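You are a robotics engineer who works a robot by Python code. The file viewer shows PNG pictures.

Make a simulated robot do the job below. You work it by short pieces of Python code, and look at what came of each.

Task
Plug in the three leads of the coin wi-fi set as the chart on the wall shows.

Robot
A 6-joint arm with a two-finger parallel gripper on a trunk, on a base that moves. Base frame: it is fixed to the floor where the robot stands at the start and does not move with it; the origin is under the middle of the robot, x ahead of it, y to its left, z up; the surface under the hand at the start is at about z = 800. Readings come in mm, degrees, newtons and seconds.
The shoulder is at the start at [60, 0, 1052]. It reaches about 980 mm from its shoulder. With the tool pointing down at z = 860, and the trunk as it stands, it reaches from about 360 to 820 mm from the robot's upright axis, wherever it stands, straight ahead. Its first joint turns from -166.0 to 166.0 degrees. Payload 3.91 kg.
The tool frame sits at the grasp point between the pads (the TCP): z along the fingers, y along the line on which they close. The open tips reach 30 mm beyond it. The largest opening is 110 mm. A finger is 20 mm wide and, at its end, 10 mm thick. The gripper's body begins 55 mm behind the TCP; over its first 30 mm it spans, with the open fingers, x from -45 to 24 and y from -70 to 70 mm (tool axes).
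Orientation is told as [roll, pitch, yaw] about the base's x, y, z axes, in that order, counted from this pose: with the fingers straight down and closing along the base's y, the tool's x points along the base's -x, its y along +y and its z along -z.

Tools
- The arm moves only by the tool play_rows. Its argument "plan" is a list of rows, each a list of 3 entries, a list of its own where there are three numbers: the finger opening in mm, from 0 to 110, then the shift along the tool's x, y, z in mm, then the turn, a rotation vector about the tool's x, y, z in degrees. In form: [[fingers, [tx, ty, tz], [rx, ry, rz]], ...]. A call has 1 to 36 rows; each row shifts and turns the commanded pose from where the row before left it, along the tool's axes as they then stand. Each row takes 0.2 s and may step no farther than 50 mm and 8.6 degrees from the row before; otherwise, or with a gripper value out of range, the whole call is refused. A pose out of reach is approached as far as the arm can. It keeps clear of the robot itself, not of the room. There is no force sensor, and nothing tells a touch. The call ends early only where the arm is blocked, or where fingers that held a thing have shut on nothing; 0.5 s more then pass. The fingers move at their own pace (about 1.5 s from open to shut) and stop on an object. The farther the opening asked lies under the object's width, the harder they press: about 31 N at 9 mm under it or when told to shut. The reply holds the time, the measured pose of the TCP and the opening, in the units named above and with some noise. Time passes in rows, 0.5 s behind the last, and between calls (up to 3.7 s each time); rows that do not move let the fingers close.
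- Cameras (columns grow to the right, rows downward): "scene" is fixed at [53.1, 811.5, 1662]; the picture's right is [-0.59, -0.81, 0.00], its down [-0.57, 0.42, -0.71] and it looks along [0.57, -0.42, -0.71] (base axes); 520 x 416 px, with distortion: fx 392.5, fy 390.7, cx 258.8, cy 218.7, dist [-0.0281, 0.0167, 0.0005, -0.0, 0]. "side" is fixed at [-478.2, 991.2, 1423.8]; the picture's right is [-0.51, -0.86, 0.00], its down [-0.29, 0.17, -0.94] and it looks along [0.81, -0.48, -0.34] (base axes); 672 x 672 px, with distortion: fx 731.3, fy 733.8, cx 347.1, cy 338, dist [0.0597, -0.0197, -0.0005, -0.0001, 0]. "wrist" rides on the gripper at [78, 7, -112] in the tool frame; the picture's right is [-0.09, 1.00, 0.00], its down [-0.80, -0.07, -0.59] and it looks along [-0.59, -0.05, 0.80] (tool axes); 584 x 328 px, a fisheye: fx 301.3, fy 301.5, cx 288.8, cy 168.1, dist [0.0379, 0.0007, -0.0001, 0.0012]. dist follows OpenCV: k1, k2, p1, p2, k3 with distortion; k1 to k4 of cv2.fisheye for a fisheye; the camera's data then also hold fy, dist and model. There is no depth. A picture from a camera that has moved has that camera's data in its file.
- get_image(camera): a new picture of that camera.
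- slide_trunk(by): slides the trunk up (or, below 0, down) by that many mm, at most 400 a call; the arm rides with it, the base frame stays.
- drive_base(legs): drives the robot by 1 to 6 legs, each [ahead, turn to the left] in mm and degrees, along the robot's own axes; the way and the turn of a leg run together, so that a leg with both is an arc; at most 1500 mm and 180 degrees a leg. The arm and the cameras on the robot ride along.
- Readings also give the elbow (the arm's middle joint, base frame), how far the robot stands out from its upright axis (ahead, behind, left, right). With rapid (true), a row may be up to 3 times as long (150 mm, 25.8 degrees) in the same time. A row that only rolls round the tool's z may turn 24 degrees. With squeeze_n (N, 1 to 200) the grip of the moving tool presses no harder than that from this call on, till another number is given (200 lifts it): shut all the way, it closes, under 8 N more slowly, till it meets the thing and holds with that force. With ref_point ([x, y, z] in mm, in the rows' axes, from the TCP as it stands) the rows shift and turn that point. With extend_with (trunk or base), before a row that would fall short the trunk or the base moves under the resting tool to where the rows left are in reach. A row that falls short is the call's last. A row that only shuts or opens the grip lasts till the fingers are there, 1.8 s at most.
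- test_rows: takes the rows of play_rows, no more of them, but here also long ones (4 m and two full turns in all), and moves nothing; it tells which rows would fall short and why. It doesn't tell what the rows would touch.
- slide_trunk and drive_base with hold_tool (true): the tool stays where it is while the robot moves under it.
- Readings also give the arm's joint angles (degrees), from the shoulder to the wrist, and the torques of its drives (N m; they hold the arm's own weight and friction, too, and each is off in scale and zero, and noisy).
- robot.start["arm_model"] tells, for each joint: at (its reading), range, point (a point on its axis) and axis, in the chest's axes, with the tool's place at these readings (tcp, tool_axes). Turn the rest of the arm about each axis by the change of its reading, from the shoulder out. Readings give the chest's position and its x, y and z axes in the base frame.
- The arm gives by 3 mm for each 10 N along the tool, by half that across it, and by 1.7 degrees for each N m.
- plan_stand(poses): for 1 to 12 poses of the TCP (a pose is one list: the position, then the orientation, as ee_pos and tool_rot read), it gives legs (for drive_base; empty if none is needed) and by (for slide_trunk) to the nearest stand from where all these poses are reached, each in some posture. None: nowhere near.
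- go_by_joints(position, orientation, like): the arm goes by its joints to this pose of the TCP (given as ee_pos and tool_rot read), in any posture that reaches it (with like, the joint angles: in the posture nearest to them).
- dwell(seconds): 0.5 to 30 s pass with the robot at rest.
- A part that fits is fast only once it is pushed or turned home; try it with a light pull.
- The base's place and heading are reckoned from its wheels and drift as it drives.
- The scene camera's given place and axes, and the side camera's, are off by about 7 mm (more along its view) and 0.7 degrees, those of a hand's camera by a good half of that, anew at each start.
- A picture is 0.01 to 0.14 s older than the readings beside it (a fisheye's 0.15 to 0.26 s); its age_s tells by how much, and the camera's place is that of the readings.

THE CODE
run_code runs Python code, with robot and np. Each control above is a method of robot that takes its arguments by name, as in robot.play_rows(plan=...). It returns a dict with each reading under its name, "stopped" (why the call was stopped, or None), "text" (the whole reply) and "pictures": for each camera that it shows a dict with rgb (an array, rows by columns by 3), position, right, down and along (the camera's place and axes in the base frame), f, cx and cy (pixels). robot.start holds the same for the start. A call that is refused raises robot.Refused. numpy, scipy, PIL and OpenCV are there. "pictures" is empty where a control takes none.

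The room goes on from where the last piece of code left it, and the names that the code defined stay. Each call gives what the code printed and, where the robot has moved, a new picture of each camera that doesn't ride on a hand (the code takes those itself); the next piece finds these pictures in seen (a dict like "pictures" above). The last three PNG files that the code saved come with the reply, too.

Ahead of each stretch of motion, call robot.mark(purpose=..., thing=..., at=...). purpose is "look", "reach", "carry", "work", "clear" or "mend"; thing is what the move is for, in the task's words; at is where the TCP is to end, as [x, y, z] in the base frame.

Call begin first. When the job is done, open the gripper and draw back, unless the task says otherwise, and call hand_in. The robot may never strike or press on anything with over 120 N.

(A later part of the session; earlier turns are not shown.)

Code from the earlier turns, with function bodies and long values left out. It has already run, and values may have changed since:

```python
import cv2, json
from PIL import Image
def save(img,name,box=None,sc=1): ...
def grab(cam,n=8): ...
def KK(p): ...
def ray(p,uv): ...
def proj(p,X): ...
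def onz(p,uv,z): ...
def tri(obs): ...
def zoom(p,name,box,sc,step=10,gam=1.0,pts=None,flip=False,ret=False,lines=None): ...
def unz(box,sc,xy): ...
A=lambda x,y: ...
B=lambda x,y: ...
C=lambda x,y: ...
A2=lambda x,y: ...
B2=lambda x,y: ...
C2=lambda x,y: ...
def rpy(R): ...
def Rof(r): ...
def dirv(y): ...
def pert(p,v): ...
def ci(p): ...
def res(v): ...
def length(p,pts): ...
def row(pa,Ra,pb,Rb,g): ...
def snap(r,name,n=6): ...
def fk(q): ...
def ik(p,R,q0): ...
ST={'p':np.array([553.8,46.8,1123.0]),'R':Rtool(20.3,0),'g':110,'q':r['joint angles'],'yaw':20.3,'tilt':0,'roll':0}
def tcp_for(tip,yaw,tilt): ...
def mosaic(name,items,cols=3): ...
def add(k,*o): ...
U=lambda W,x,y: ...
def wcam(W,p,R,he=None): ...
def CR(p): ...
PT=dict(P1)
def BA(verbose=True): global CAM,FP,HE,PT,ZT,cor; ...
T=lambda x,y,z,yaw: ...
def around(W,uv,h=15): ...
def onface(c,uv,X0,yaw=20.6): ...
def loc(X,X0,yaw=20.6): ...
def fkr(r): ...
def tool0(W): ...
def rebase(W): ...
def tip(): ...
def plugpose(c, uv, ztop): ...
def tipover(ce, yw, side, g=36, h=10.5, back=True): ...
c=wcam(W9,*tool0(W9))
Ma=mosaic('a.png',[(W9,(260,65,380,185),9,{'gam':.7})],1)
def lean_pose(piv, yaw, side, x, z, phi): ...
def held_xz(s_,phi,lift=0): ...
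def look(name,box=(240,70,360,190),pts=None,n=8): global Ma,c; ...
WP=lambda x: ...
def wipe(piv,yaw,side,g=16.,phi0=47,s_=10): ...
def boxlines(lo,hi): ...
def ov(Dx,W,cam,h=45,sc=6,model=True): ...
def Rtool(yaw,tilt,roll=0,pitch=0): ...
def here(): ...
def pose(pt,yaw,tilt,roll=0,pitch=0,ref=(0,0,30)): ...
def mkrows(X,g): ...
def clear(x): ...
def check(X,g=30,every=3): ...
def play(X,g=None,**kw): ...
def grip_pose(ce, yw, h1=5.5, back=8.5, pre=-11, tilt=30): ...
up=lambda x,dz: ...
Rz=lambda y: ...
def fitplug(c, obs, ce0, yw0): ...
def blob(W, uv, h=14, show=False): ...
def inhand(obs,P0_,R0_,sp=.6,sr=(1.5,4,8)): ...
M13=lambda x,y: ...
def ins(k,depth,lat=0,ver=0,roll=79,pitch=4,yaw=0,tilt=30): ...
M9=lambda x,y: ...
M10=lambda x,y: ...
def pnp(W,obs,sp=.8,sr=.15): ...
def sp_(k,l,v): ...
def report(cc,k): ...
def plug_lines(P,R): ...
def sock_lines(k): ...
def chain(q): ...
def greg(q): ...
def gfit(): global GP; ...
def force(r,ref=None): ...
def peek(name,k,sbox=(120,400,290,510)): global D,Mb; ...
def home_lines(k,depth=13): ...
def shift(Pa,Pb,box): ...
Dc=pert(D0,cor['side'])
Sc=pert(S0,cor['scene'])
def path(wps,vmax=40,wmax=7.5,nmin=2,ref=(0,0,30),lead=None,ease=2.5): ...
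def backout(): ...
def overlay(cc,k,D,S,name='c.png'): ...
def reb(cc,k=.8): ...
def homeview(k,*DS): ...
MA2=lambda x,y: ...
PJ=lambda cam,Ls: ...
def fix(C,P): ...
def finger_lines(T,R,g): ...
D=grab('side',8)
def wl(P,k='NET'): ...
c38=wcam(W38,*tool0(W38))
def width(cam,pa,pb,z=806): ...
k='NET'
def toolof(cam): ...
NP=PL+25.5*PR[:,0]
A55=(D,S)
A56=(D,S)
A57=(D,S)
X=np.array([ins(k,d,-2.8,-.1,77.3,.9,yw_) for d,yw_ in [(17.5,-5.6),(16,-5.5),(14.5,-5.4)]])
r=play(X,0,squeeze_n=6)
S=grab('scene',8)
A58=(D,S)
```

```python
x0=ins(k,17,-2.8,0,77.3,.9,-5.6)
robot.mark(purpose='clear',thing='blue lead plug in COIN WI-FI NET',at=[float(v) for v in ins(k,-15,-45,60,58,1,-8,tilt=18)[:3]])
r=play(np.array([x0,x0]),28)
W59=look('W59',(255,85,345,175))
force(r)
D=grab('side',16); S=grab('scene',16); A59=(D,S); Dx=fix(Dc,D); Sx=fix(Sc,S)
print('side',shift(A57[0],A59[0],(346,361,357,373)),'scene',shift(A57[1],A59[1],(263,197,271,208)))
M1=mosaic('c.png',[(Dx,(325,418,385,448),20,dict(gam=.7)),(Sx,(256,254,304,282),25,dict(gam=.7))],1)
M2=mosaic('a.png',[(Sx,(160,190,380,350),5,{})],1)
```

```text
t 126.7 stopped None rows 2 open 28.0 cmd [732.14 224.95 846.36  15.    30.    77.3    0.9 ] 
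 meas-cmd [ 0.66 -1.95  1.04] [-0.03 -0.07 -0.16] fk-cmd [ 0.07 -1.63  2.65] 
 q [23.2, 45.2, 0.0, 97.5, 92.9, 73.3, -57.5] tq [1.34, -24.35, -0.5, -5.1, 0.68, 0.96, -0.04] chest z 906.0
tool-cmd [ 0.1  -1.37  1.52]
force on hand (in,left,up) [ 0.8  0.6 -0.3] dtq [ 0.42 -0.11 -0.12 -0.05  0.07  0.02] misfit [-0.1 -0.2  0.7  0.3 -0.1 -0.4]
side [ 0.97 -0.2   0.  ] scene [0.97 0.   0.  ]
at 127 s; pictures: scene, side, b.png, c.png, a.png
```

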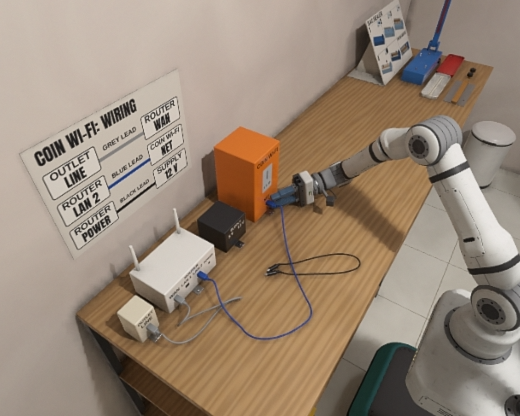

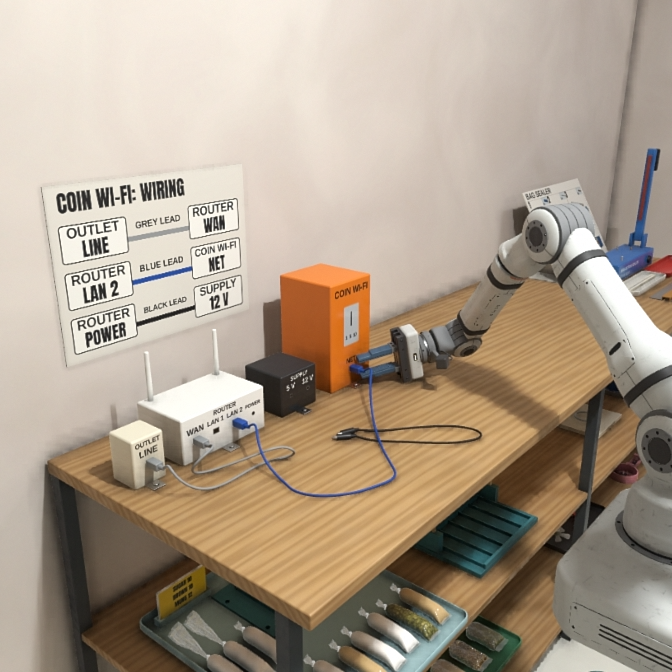

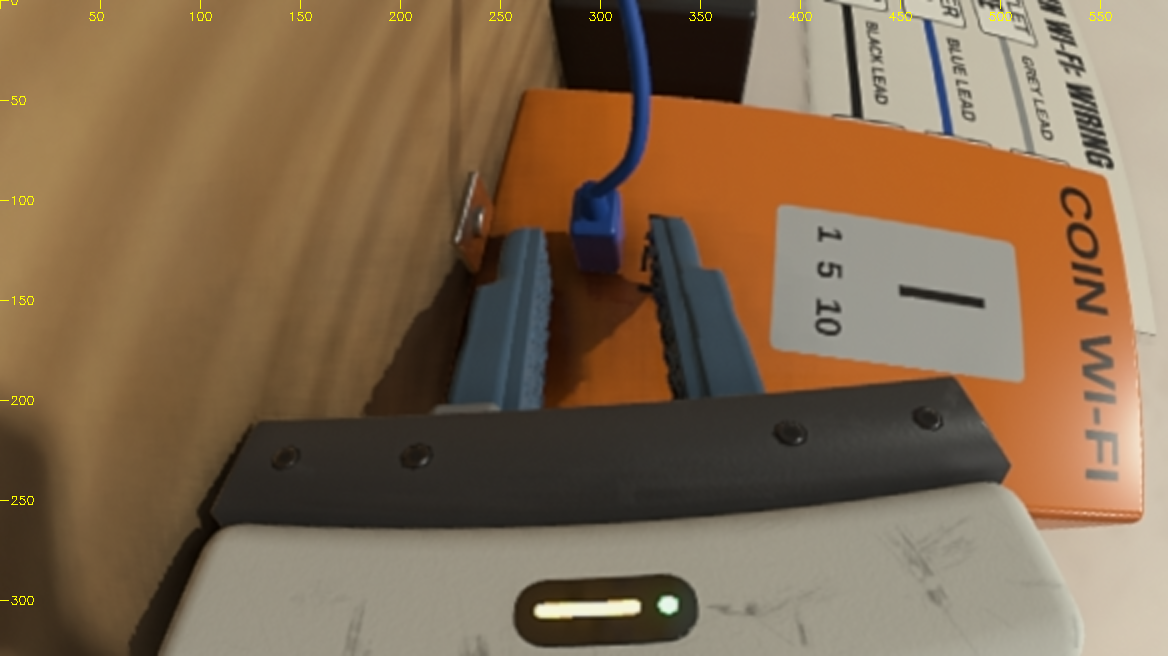

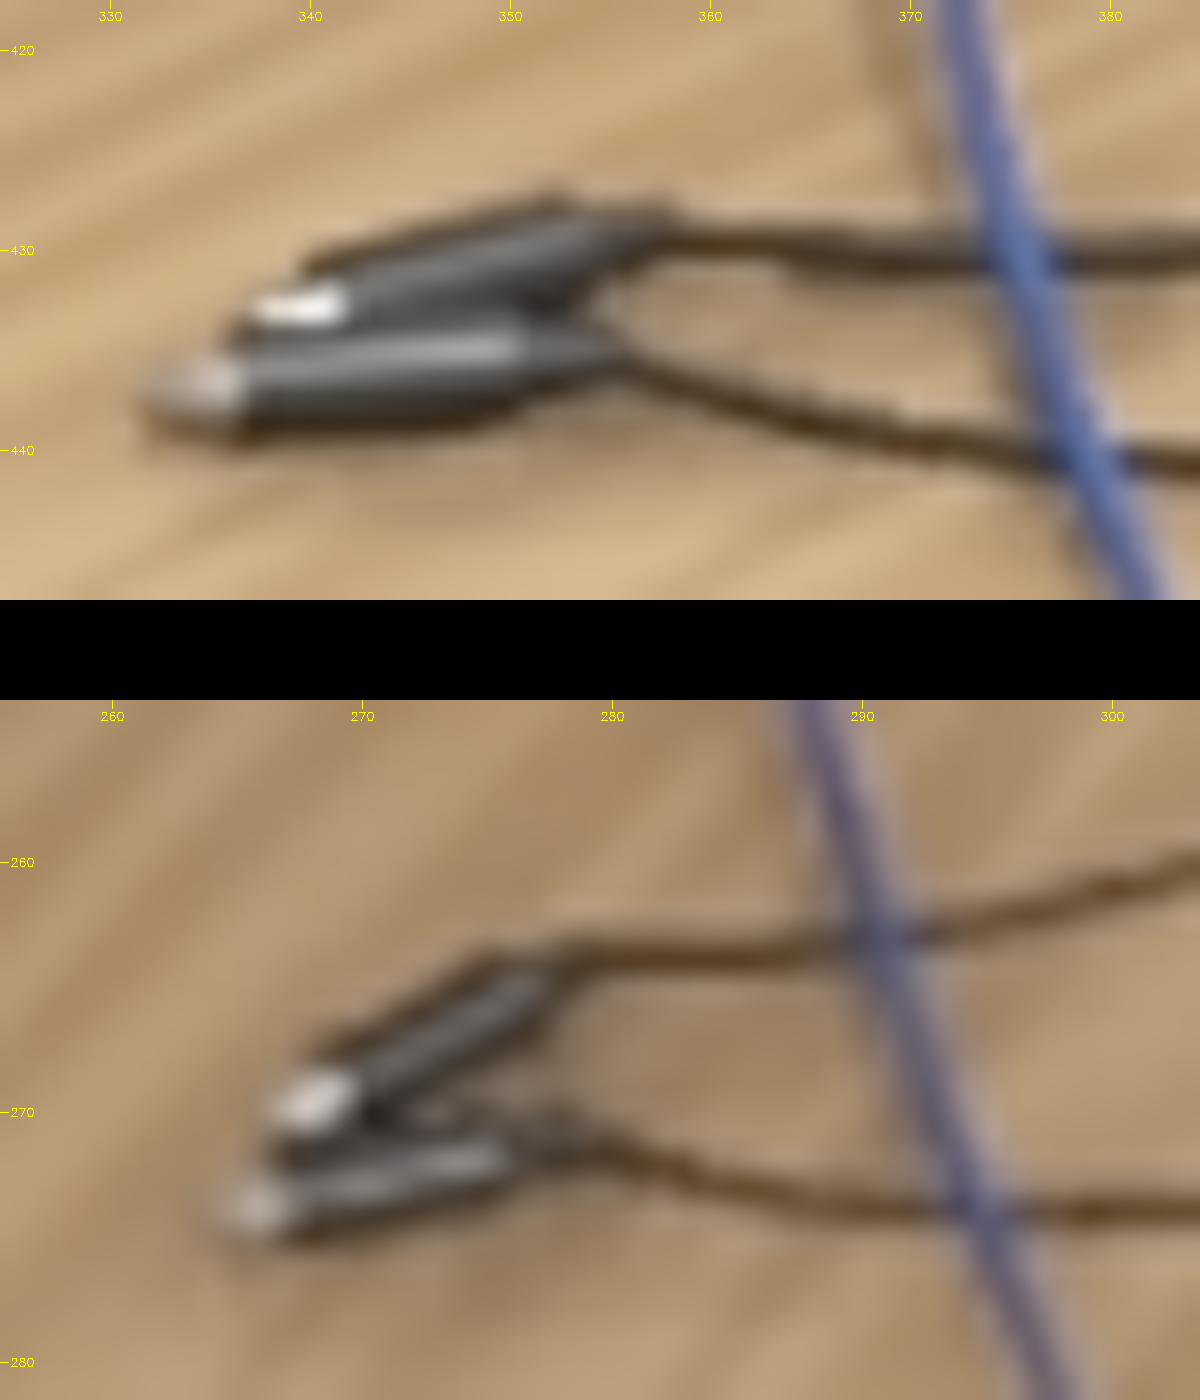

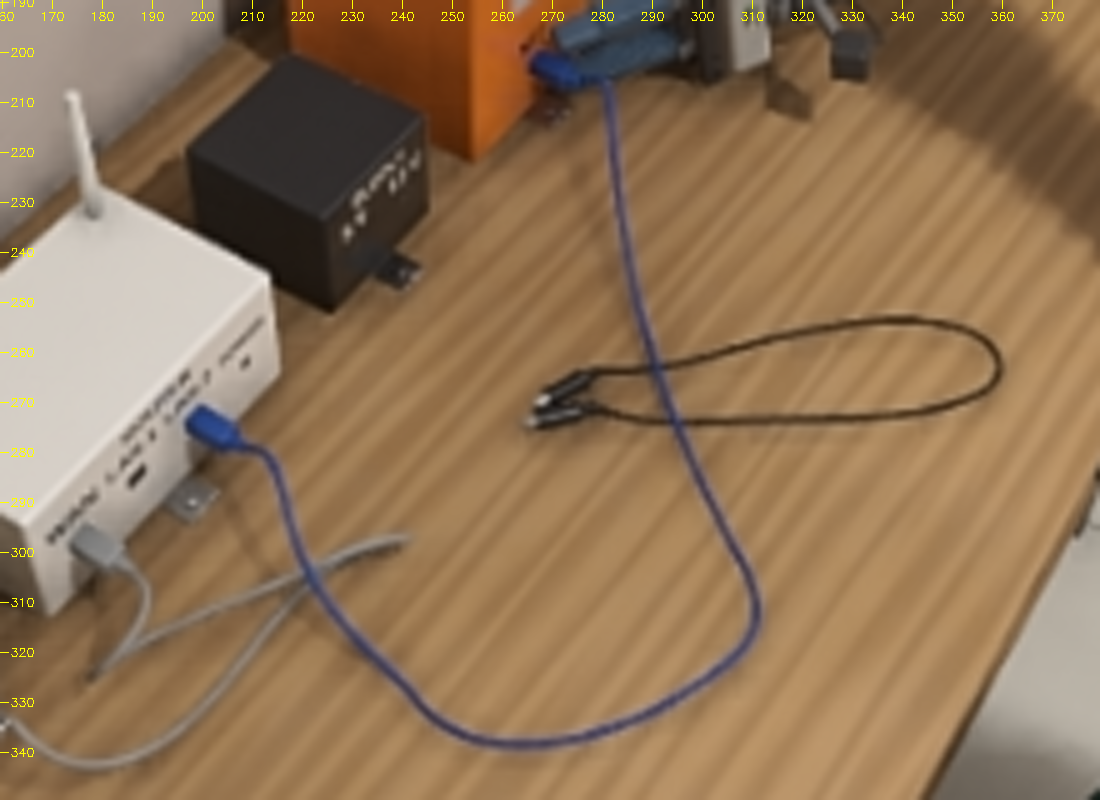

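```python
ZK=805.8
pk={'k2 nose':((135,402),(205,1222)),'k2 front':((243,392),(288,1200)),'k2 rear':((522,362),(505,1162)),'k2 boot':((622,358),(600,1148)),
'k1 nose':((240,325),(268,1128)),'k1 front':((335,305),(345,1085)),'k1 rear':((590,246),(530,985)),'k1 boot':((682,232),(590,958)),
'x1':((1018,252),(882,935)),'x2':((1090,460),(985,1210))}
KP={}
for nm,(a_,b_) in pk.items():
    o=tri([M1(*a_),M1(*b_)]); pa=onz(Dx,M1(*a_)[1],ZK); pb=onz(Sx,M1(*b_)[1],ZK)
    KP[nm]=(pa+pb)/2; print(nm,o[0].round(1),pa.round(1),pb.round(1))
# top view from the scene camera
def topview(cam,x0,x1,y0,y1,z,sc):
    xs=np.arange(x1,x0,-1/sc); ys=np.arange(y1,y0,-1/sc)
    gx=np.linspace(x1,x0,25); gy=np.linspace(y1,y0,25)
    U=np.array([[proj(cam,np.array([a,b,z])) for b in gy] for a in gx],np.float32)
    from scipy.interpolate import RectBivariateSpline as RB
    mp=[RB(-gx,-gy,U[:,:,i])(-xs,-ys).astype(np.float32) for i in (0,1)]
    im=cv2.remap(np.clip(cam['img'],0,255).astype(np.uint8),mp[0],mp[1],cv2.INTER_CUBIC)
    im=(255*(im/255.)**.7).astype(np.uint8)
    return np.ascontiguousarray(im),lambda P:(int(round((y1-P[1])*sc)),int(round((x1-P[0])*sc)))
ims=[]
for cam in (Sx,c38):
    im,Tt=topview(cam,500,590,330,440,ZK,6)
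    for a in range(500,591,10): cv2.putText(im,str(a),(0,Tt([a,0])[1]),0,.4,(255,255,0))
    for b in range(330,441,10): cv2.putText(im,str(b),(Tt([0,b])[0],10),0,.4,(255,255,0))
    for nm in KP: cv2.drawMarker(im,Tt(KP[nm]),(255,0,0),0,6)
    ims.append(im)
Image.fromarray(np.vstack(ims)).save('a.png')
```

```text
k2 nose [555.1 421.1 804.6] [553.1 422.8 805.8] [554.2 421.1 805.8]
k2 front [552.3 411.8 804.4] [549.9 413.5 805.8] [551.3 412.1 805.8]
k2 rear [541.2 390.  806.5] [542.4 388.8 805.8] [541.7 390.  805.8]
k2 boot [536.6 381.4 807. ] [538.5 380.6 805.8] [537.2 380.5 805.8]
k1 nose [559.8 408.3 806.7] [561.3 407.4 805.8] [560.3 408.  805.8]
k1 front [560.1 398.  806. ] [560.4 398.  805.8] [560.1 397.7 805.8]
k1 rear [559.2 372.3 805.6] [558.8 371.9 805.8] [559.2 372.9 805.8]
k1 boot [558.5 363.6 804.9] [557.  363.2 805.8] [558.3 365.3 805.8]
x1 [543.9 335.1 802.3] [538.2 338.5 805.8] [542.  337.2 805.8]
x2 [509.  349.4 800.9] [501.2 354.4 805.8] [506.4 352.  805.8]
at 127 s; pictures: a.png
```

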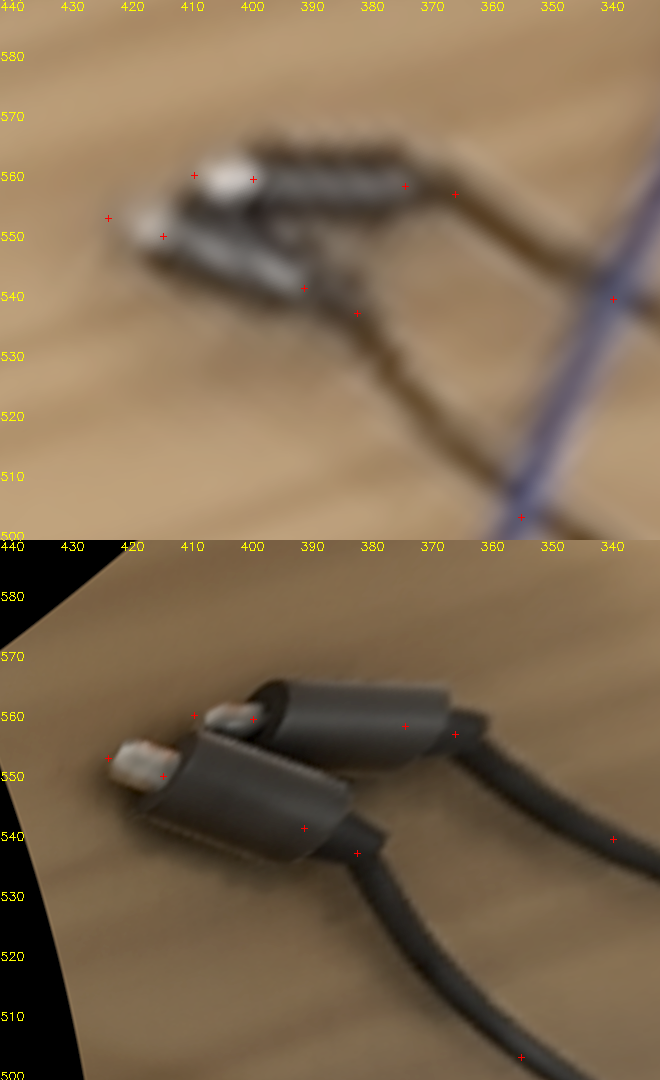

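```python
def kgrip(rear,yw,z=801.5,fw=0.5,tilt=20):
    p_=np.array(rear,float)+fw*dirv(yw); p_[2]=z
    return pose(p_,yw,tilt,0,0,ref=(10,0,30))
kr=np.array([559,372.3,805.8]); ky=87.5
Gk=kgrip(kr,ky); Hk=kgrip(kr,ky,z=822,fw=-9); print(Gk,Hk)
NP_old=NP.copy()
w1=ins(k,-15,-40,58,60,1,-8,tilt=16)
w2=pose([655,275,912],35,3,25,0)
w3=pose([580,345,870],72,14,4,0)
X=path([w1,w2,w3,Hk],lead=backout(),vmax=36,ease=3.5)
print(len(X)); check(X,26,2)
NP=Rtool(*Gk[3:]).T@(kr+35.5*dirv(ky)-Gk[:3]); print(NP)
for k_ in ('12V','POWER'):
    check(np.array([X[-1],ins(k_,-30,0,5,0,0,tilt=20),ins(k_,10,0,0,0,0,tilt=20)]),20,1)
NP=NP_old
```

```text
[558.984 371.937 833.111  87.5    20.      0.      0.   ] [558.57  362.446 853.611  87.5    20.      0.      0.   ]
22
0 [730.6 219.3 848.2  15.   30.   77.3   0.9] [ 24.  45.   0.  98.  93.  74. -58.] 0.0 clear 3.3 22 34
2 [727.9 197.6 866.9  14.   27.4  74.9   0.9] [ 26.  43.   0.  97.  87.  74. -54.] 0.0 clear 24.6 49 42
4 [725.7 177.3 912.7  12.6  18.2  63.6   1. ] [ 27.  38.   0.  90.  70.  74. -43.] 0.0 clear 84.0 133 39
6 [716.  187.4 925.8  14.8  11.7  51.7   0.8] [ 24.  36.   0.  85.  55.  75. -35.] 0.0 clear 113.4 184 33
8 [698.6 213.4 932.6  21.1   7.1  41.1   0.5] [ 18.  35.   0.  81.  42.  77. -31.] 0.0 clear 135.4 219 30
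10 [676.4 244.8 937.4  29.3   3.8  30.9   0.1] [ 12.  33.   0.  79.  31.  78. -29.] 0.0 clear 154.6 246 30
12 [648.5 276.8 938.4  39.8   3.5  21.    0. ] [  5.  30.   0.  82.  21.  75. -31.] 0.0 clear 168.1 263 40
14 [618.7 303.8 927.8  52.5   6.9  12.8   0. ] [ -0.  26.   0.  89.  16.  67. -38.] 0.0 clear 165.3 259 62
16 [591.2 326.8 910.   65.6  11.7   6.4   0. ] [ -4.  22.   0.  97.  15.  56. -48.] 0.0 clear 151.8 243 78
18 [568.8 349.  883.   78.9  16.5   1.8   0. ] [ -7.  21.   0. 104.  19.  47. -64.] 0.0 clear 126.4 213 91
20 [559.3 361.  857.5  86.5  19.6   0.1   0. ] [ -8.  23.   0. 107.  25.  43. -76.] 0.0 clear 100.3 184 96
21 [558.6 362.4 853.6  87.5  20.   -0.    0. ] [ -8.  23.   0. 107.  26.  42. -78.] 0.0 clear 96.2 179 96
every row is in reach
[-24.36   0.    37.93]
0 [558.6 362.4 853.6  87.5  20.   -0.    0. ] [ -8.  23.   0. 107.  26.  42. -78.] 0.0 clear 96.2 179 96
1 [643.2 368.6 871.2  20.6  20.    0.    0. ] [-11.  27.   0.  97.  -6.  36.  16.] 0.0 clear 113.8 197 44
2 [680.6 382.7 866.2  20.6  20.    0.    0. ] [-11.  33.   0.  89.  -6.  39.  14.] 0.0 clear 108.8 192 4
every row is in reach
0 [558.6 362.4 853.6  87.5  20.   -0.    0. ] [ -8.  23.   0. 107.  26.  42. -78.] 0.0 clear 96.2 179 96
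1 [590.8 507.1 871.4  20.6  20.    0.    0. ] [-26.  33.   0.  87. -13.  42.  33.] 0.0 clear 114.0 197 44
2 [628.3 521.2 866.4  20.6  20.    0.    0. ] [-24.  38.   0.  79. -11.  45.  30.] 0.0 clear 109.0 192 4
every row is in reach
at 127 s; pictures: scene, side
```

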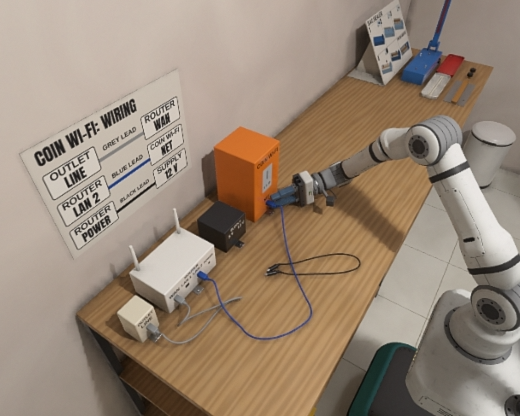

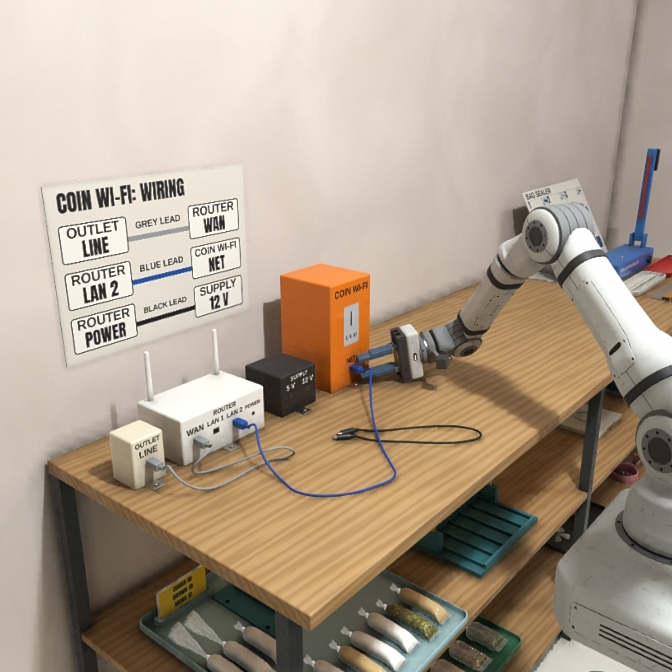

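```python
TK=23
Gk=kgrip(kr,ky,tilt=TK); Hk=kgrip(kr,ky,z=822,fw=-9,tilt=TK)
w1=ins(k,-20,-40,58,60,1,-8,tilt=20)
w2=pose([642,272,908],35,11,25,0)
w3=pose([578,345,866],72,18,4,0)
X=path([w1,w2,w3,Hk],lead=backout(),vmax=36,ease=3.5)
print(len(X),np.min([clear(x) for x in X[3:]],0))
robot.mark(purpose='reach',thing='first plug of the black lead',at=[float(v) for v in Gk[:3]])
gs=[28]*8+[17]*(len(X)-8)
r=play(X,gs,squeeze_n=200)
W60=look('W60',(255,50,375,170))
D=grab('side',12); S=grab('scene',12); Dx=fix(Dc,D); Sx=fix(Sc,S)
T_,R_=tool0(W60); FL=finger_lines(T_,R_,17)
M1=mosaic('c.png',[(Dx,(325,400,375,445),12,dict(gam=.7,lines=PJ(Dx,FL))),(Sx,(256,243,296,279),15,dict(gam=.7,lines=PJ(Sx,FL))),(Dx,(325,400,375,445),12,dict(gam=.7)),(Sx,(256,243,296,279),15,dict(gam=.7))],2)
```

```text
22 [56.5 93.  47. ]
t 131.4 stopped None rows 22 open 16.7 cmd [558.5  360.79 853.52  87.5   23.    -0.     0.  ] 
 meas-cmd [-0.8   0.11  1.38] [-0.29  0.29 -0.18] fk-cmd [-1.37 -1.23  3.66] 
 q [-6.5, 22.6, 0.0, 108.5, 30.6, 41.7, -82.3] tq [1.44, -18.19, -0.48, -6.2, 0.44, 0.0, -0.11] chest z 906.0
tool-cmd [-1.13 -0.52  1.75]
at 131 s; pictures: scene, side, b.png, a.png, c.png
```

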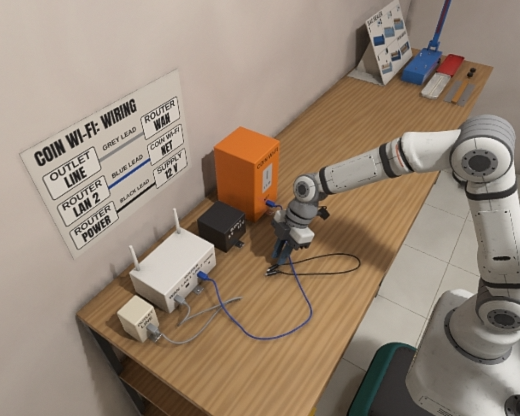

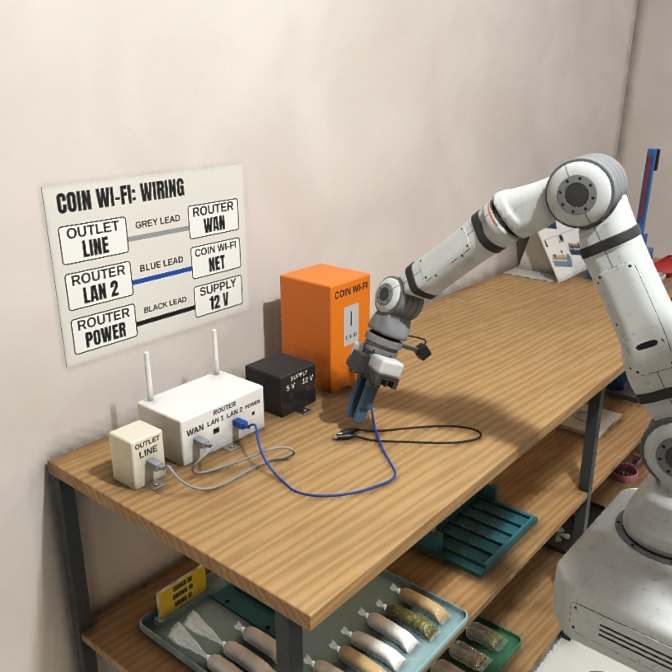

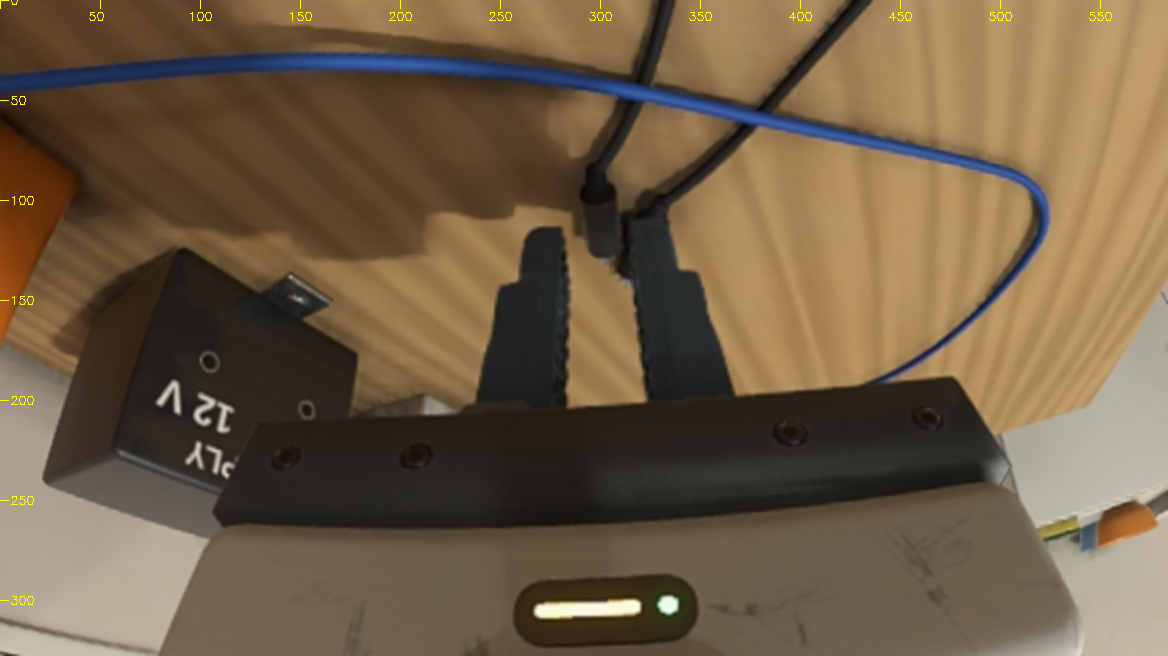

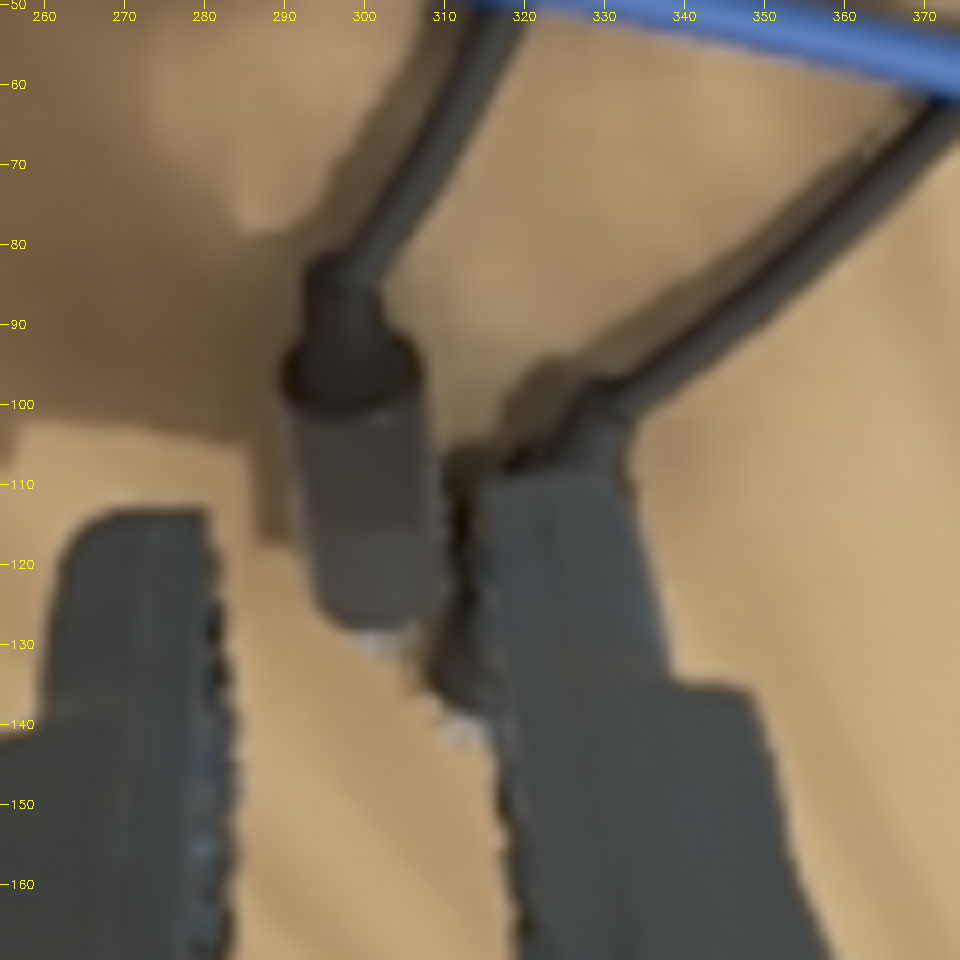

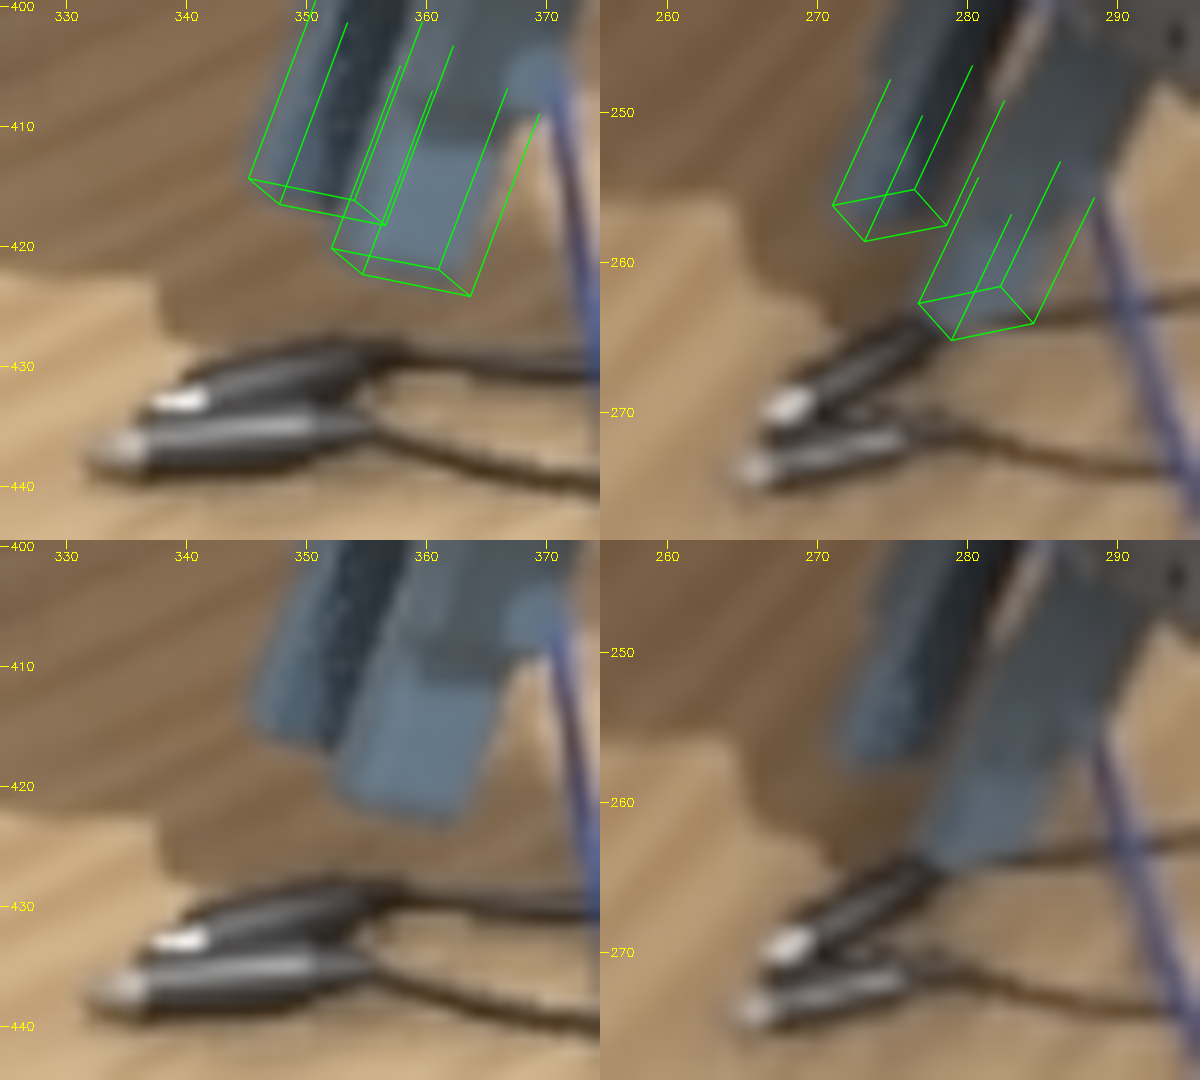

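```python
c60=c; M60=Ma
def cyl_lines(rear,ax,parts=((-8.5,0,3.),(0,25.5,5.3),(25.5,35.2,2.75))):
    ax=ax/np.linalg.norm(ax); u=np.cross(ax,[0,0,1.]); u/=np.linalg.norm(u); v=np.cross(u,ax); L=[]
    for a,b,r_ in parts:
        for s_ in (a,b): L.append([rear+s_*ax+r_*(np.cos(t)*u+np.sin(t)*v) for t in np.linspace(0,2*np.pi,25)])
    return L
for z_ in (804.5,805.2,805.8):
    a_=onz(c,np.array([298.5,95.3]),z_); b_=onz(c,np.array([301.2,128.5]),z_+5.3)
    print(z_,a_.round(1),b_.round(1),np.linalg.norm((b_-a_)[:2]).round(1),np.degrees(np.arctan2(*(b_-a_)[[1,0]])).round(1), width(c,np.array([289.7,96]),np.array([307.5,95.3]),z_))
print(tri([(c,np.array([298.5,95.3])),(Dx,proj(Dx,KP['k1 rear'])),(Sx,proj(Sx,KP['k1 rear']))]))
L_=cyl_lines(kr,dirv(ky))+cyl_lines(np.array([541.7,389.6,805.8]),dirv(68))
pts=[proj(c,PT[q_]) for q_ in ('12V','5V')]
M1=mosaic('a.png',[(c,(280,72,340,150),10,dict(gam=.6,lines=PJ(c,L_))),(c,(280,72,340,150),10,dict(gam=.6)),(c,(92,170,116,194),16,dict(gam=.6,pts=pts)),(c,(141,193,165,217),16,dict(gam=.6,pts=pts))],2)
```

```text
804.5 [556.6 370.8 804.5] [557.9 396.7 809.8] 25.9 87.0 (array([556.6, 371.1, 804.5]), np.float64(183.2), np.float64(10.69))
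805.2 [556.6 370.1 805.2] [557.9 395.8 810.5] 25.7 87.0 (array([556.5, 370.4, 805.2]), np.float64(182.2), np.float64(10.63))
805.8 [556.5 369.5 805.8] [557.9 395.  811.1] 25.6 87.0 (array([556.5, 369.8, 805.8]), np.float64(181.3), np.float64(10.58))
(array([558.216, 371.965, 805.218]), [array([-2.4,  2.5]), array([0.4, 0.4]), array([0.3, 0.2])])
at 131 s; pictures: a.png
```

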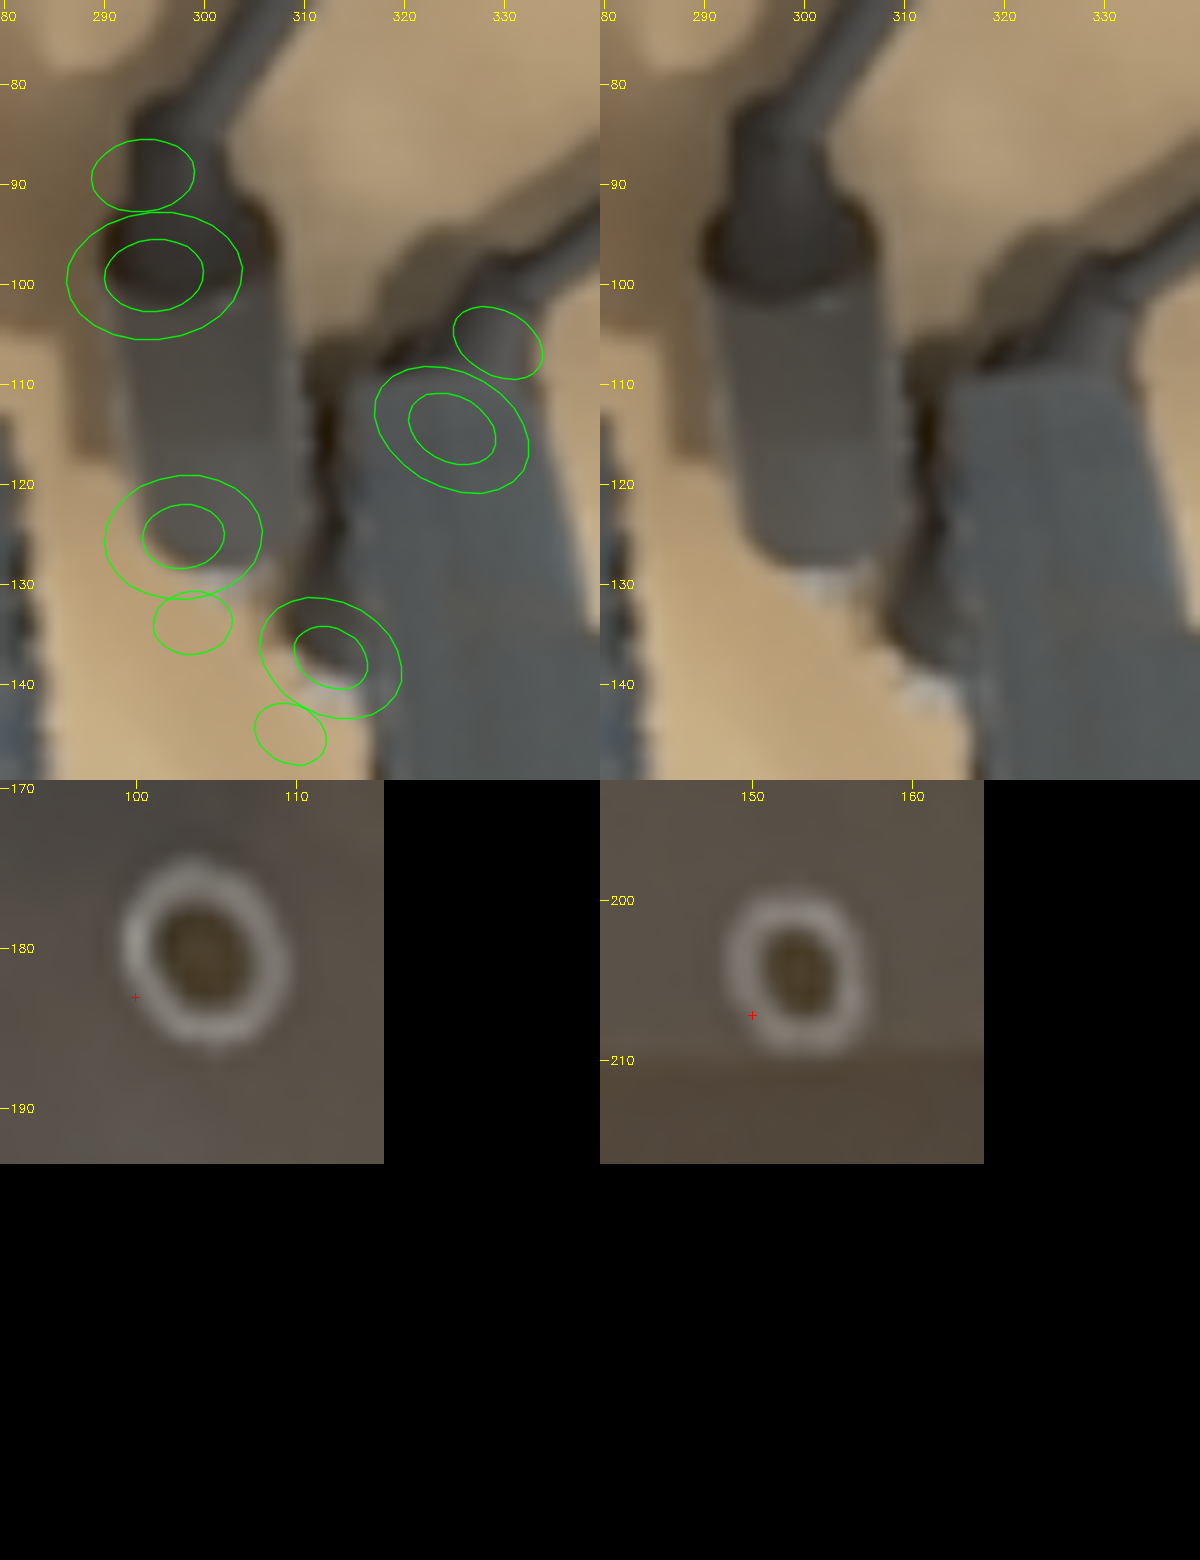

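```python
kr=np.array([559,372.3,805.6]); ky=87.2
cc=pnp(W60,[(PT['12V'],M1(206,955)[1],.3),(PT['5V'],M1(797,972)[1],.3),(kr,np.array([298.5,95.3]),.5),(kr+25.6*dirv(ky)+[0,0,5.3],np.array([301.2,128.2]),.5)],sp=1.8,sr=.2)
print(cc['tp'],c['tp'],here())
FL=finger_lines(cc['tp'],cc['tR'],17)
L_=cyl_lines(kr,dirv(ky))+cyl_lines(np.array([541.7,389.6,805.6]),dirv(68))
M1=mosaic('c.png',[(Dx,(325,400,375,445),12,dict(gam=.7,lines=PJ(Dx,FL+L_))),(Sx,(256,243,296,279),15,dict(gam=.7,lines=PJ(Sx,FL+L_))),(cc,(280,72,340,150),8,dict(gam=.6,lines=PJ(cc,L_)))],3)
print(onz(cc,np.array([298.5,95.3]),805.6))
```

```text
pnp [ 2.24 -0.7   2.82  0.01  0.1  -0.08] [-1.9 -0.7  2.   0.1 -0.3  1.   0.   0. ]
[559.603 359.57  858.089] [557.365 360.275 855.27 ] [558.498 360.794 853.522  87.5    23.     -0.      0.   ]
[558.868 371.884 805.6  ]
at 131 s; pictures: c.png
```

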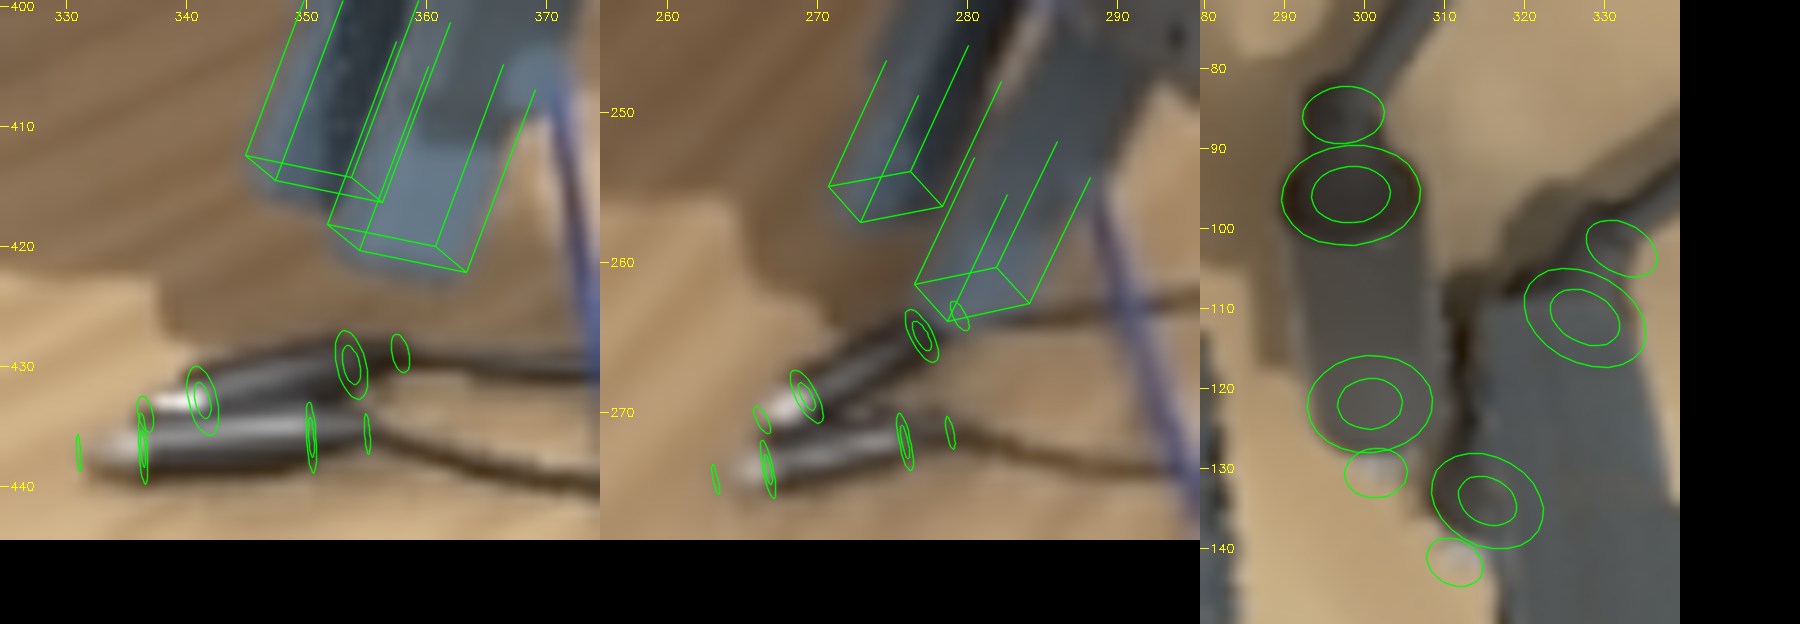

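```python
print(type(ST), ST)
def setpos(cam,dp):
    o=dict(cam); o['position']=np.array(cam['position'])+dp; o['tp']=np.array(cam['tp'])+dp; return o
c2=setpos(cc,np.array([0,2.3,-2.1]))
h0=here().copy(); reb(c2,1.0); print(h0,here())
X=path([kgrip(kr,ky,z=807,fw=-6,tilt=TK),kgrip(kr,ky,z=801.6,fw=0.3,tilt=TK)],vmax=8)
print(X.round(1))
```

```text
<class 'dict'> {'p': array([558.498, 360.794, 853.522]), 'R': array([[-0.04 , -0.999,  0.017],
       [-0.92 ,  0.044,  0.39 ],
       [-0.391, -0.   , -0.921]]), 'g': 17, 'q': [-6.5, 22.6, 0.0, 108.5, 30.6, 41.7, -82.3], 'yaw': np.float64(87.5), 'tilt': np.float64(22.999999999999996), 'roll': np.float64(-4.440892098500626e-16), 'pitch': np.float64(0.0)}
[558.498 360.794 853.522  87.5    23.     -0.      0.   ] [559.574 361.728 855.83   87.5    23.     -0.      0.   ]
[[559.5 361.7 854.4  87.5  23.   -0.    0. ]
 [559.1 361.9 850.1  87.4  23.   -0.    0. ]
 [558.7 362.7 842.9  87.2  23.   -0.    0. ]
 [558.6 365.2 836.2  87.2  23.    0.    0. ]
 [558.8 368.7 833.7  87.2  23.    0.    0. ]
 [558.9 370.1 833.1  87.2  23.    0.    0. ]]
at 131 s; pictures: none, as the robot has not moved
```

```python
r=play(X,17)
W61=look('W61',(255,70,355,170)); force(r)
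D=grab('side',12); S=grab('scene',12); Dx=fix(Dc,D); Sx=fix(Sc,S)
T_,R_=tool0(W61); FL=finger_lines(T_+[2.2,1.6,.7],R_,17)
M1=mosaic('c.png',[(Dx,(325,400,375,445),12,dict(gam=.7,lines=PJ(Dx,FL))),(Sx,(256,248,296,284),15,dict(gam=.7,lines=PJ(Sx,FL))),(Dx,(325,400,375,445),12,dict(gam=.7)),(Sx,(256,248,296,284),15,dict(gam=.7))],2)
```

```text
t 133.0 stopped None rows 6 open 16.7 cmd [558.89 370.09 833.12  87.2   23.     0.     0.  ] 
 meas-cmd [-0.89 -1.99 -2.02] [-0.18  0.47  0.09] fk-cmd [-1.72 -2.52  0.45] 
 q [-7.3, 25.1, 0.0, 108.9, 32.4, 39.0, -83.8] tq [0.31, -18.63, -0.13, -5.74, 0.43, -0.03, -0.09] chest z 906.0
tool-cmd [-0.8  -2.41 -0.72]
force on hand (in,left,up) [-0.4 -1.1  0.5] dtq [-0.61  0.1  -0.1   0.08 -0.03 -0.02] misfit [0.5 0.3 0.1 0.6 0.2 0.4]
at 133 s; pictures: scene, side, b.png, a.png, c.png
```

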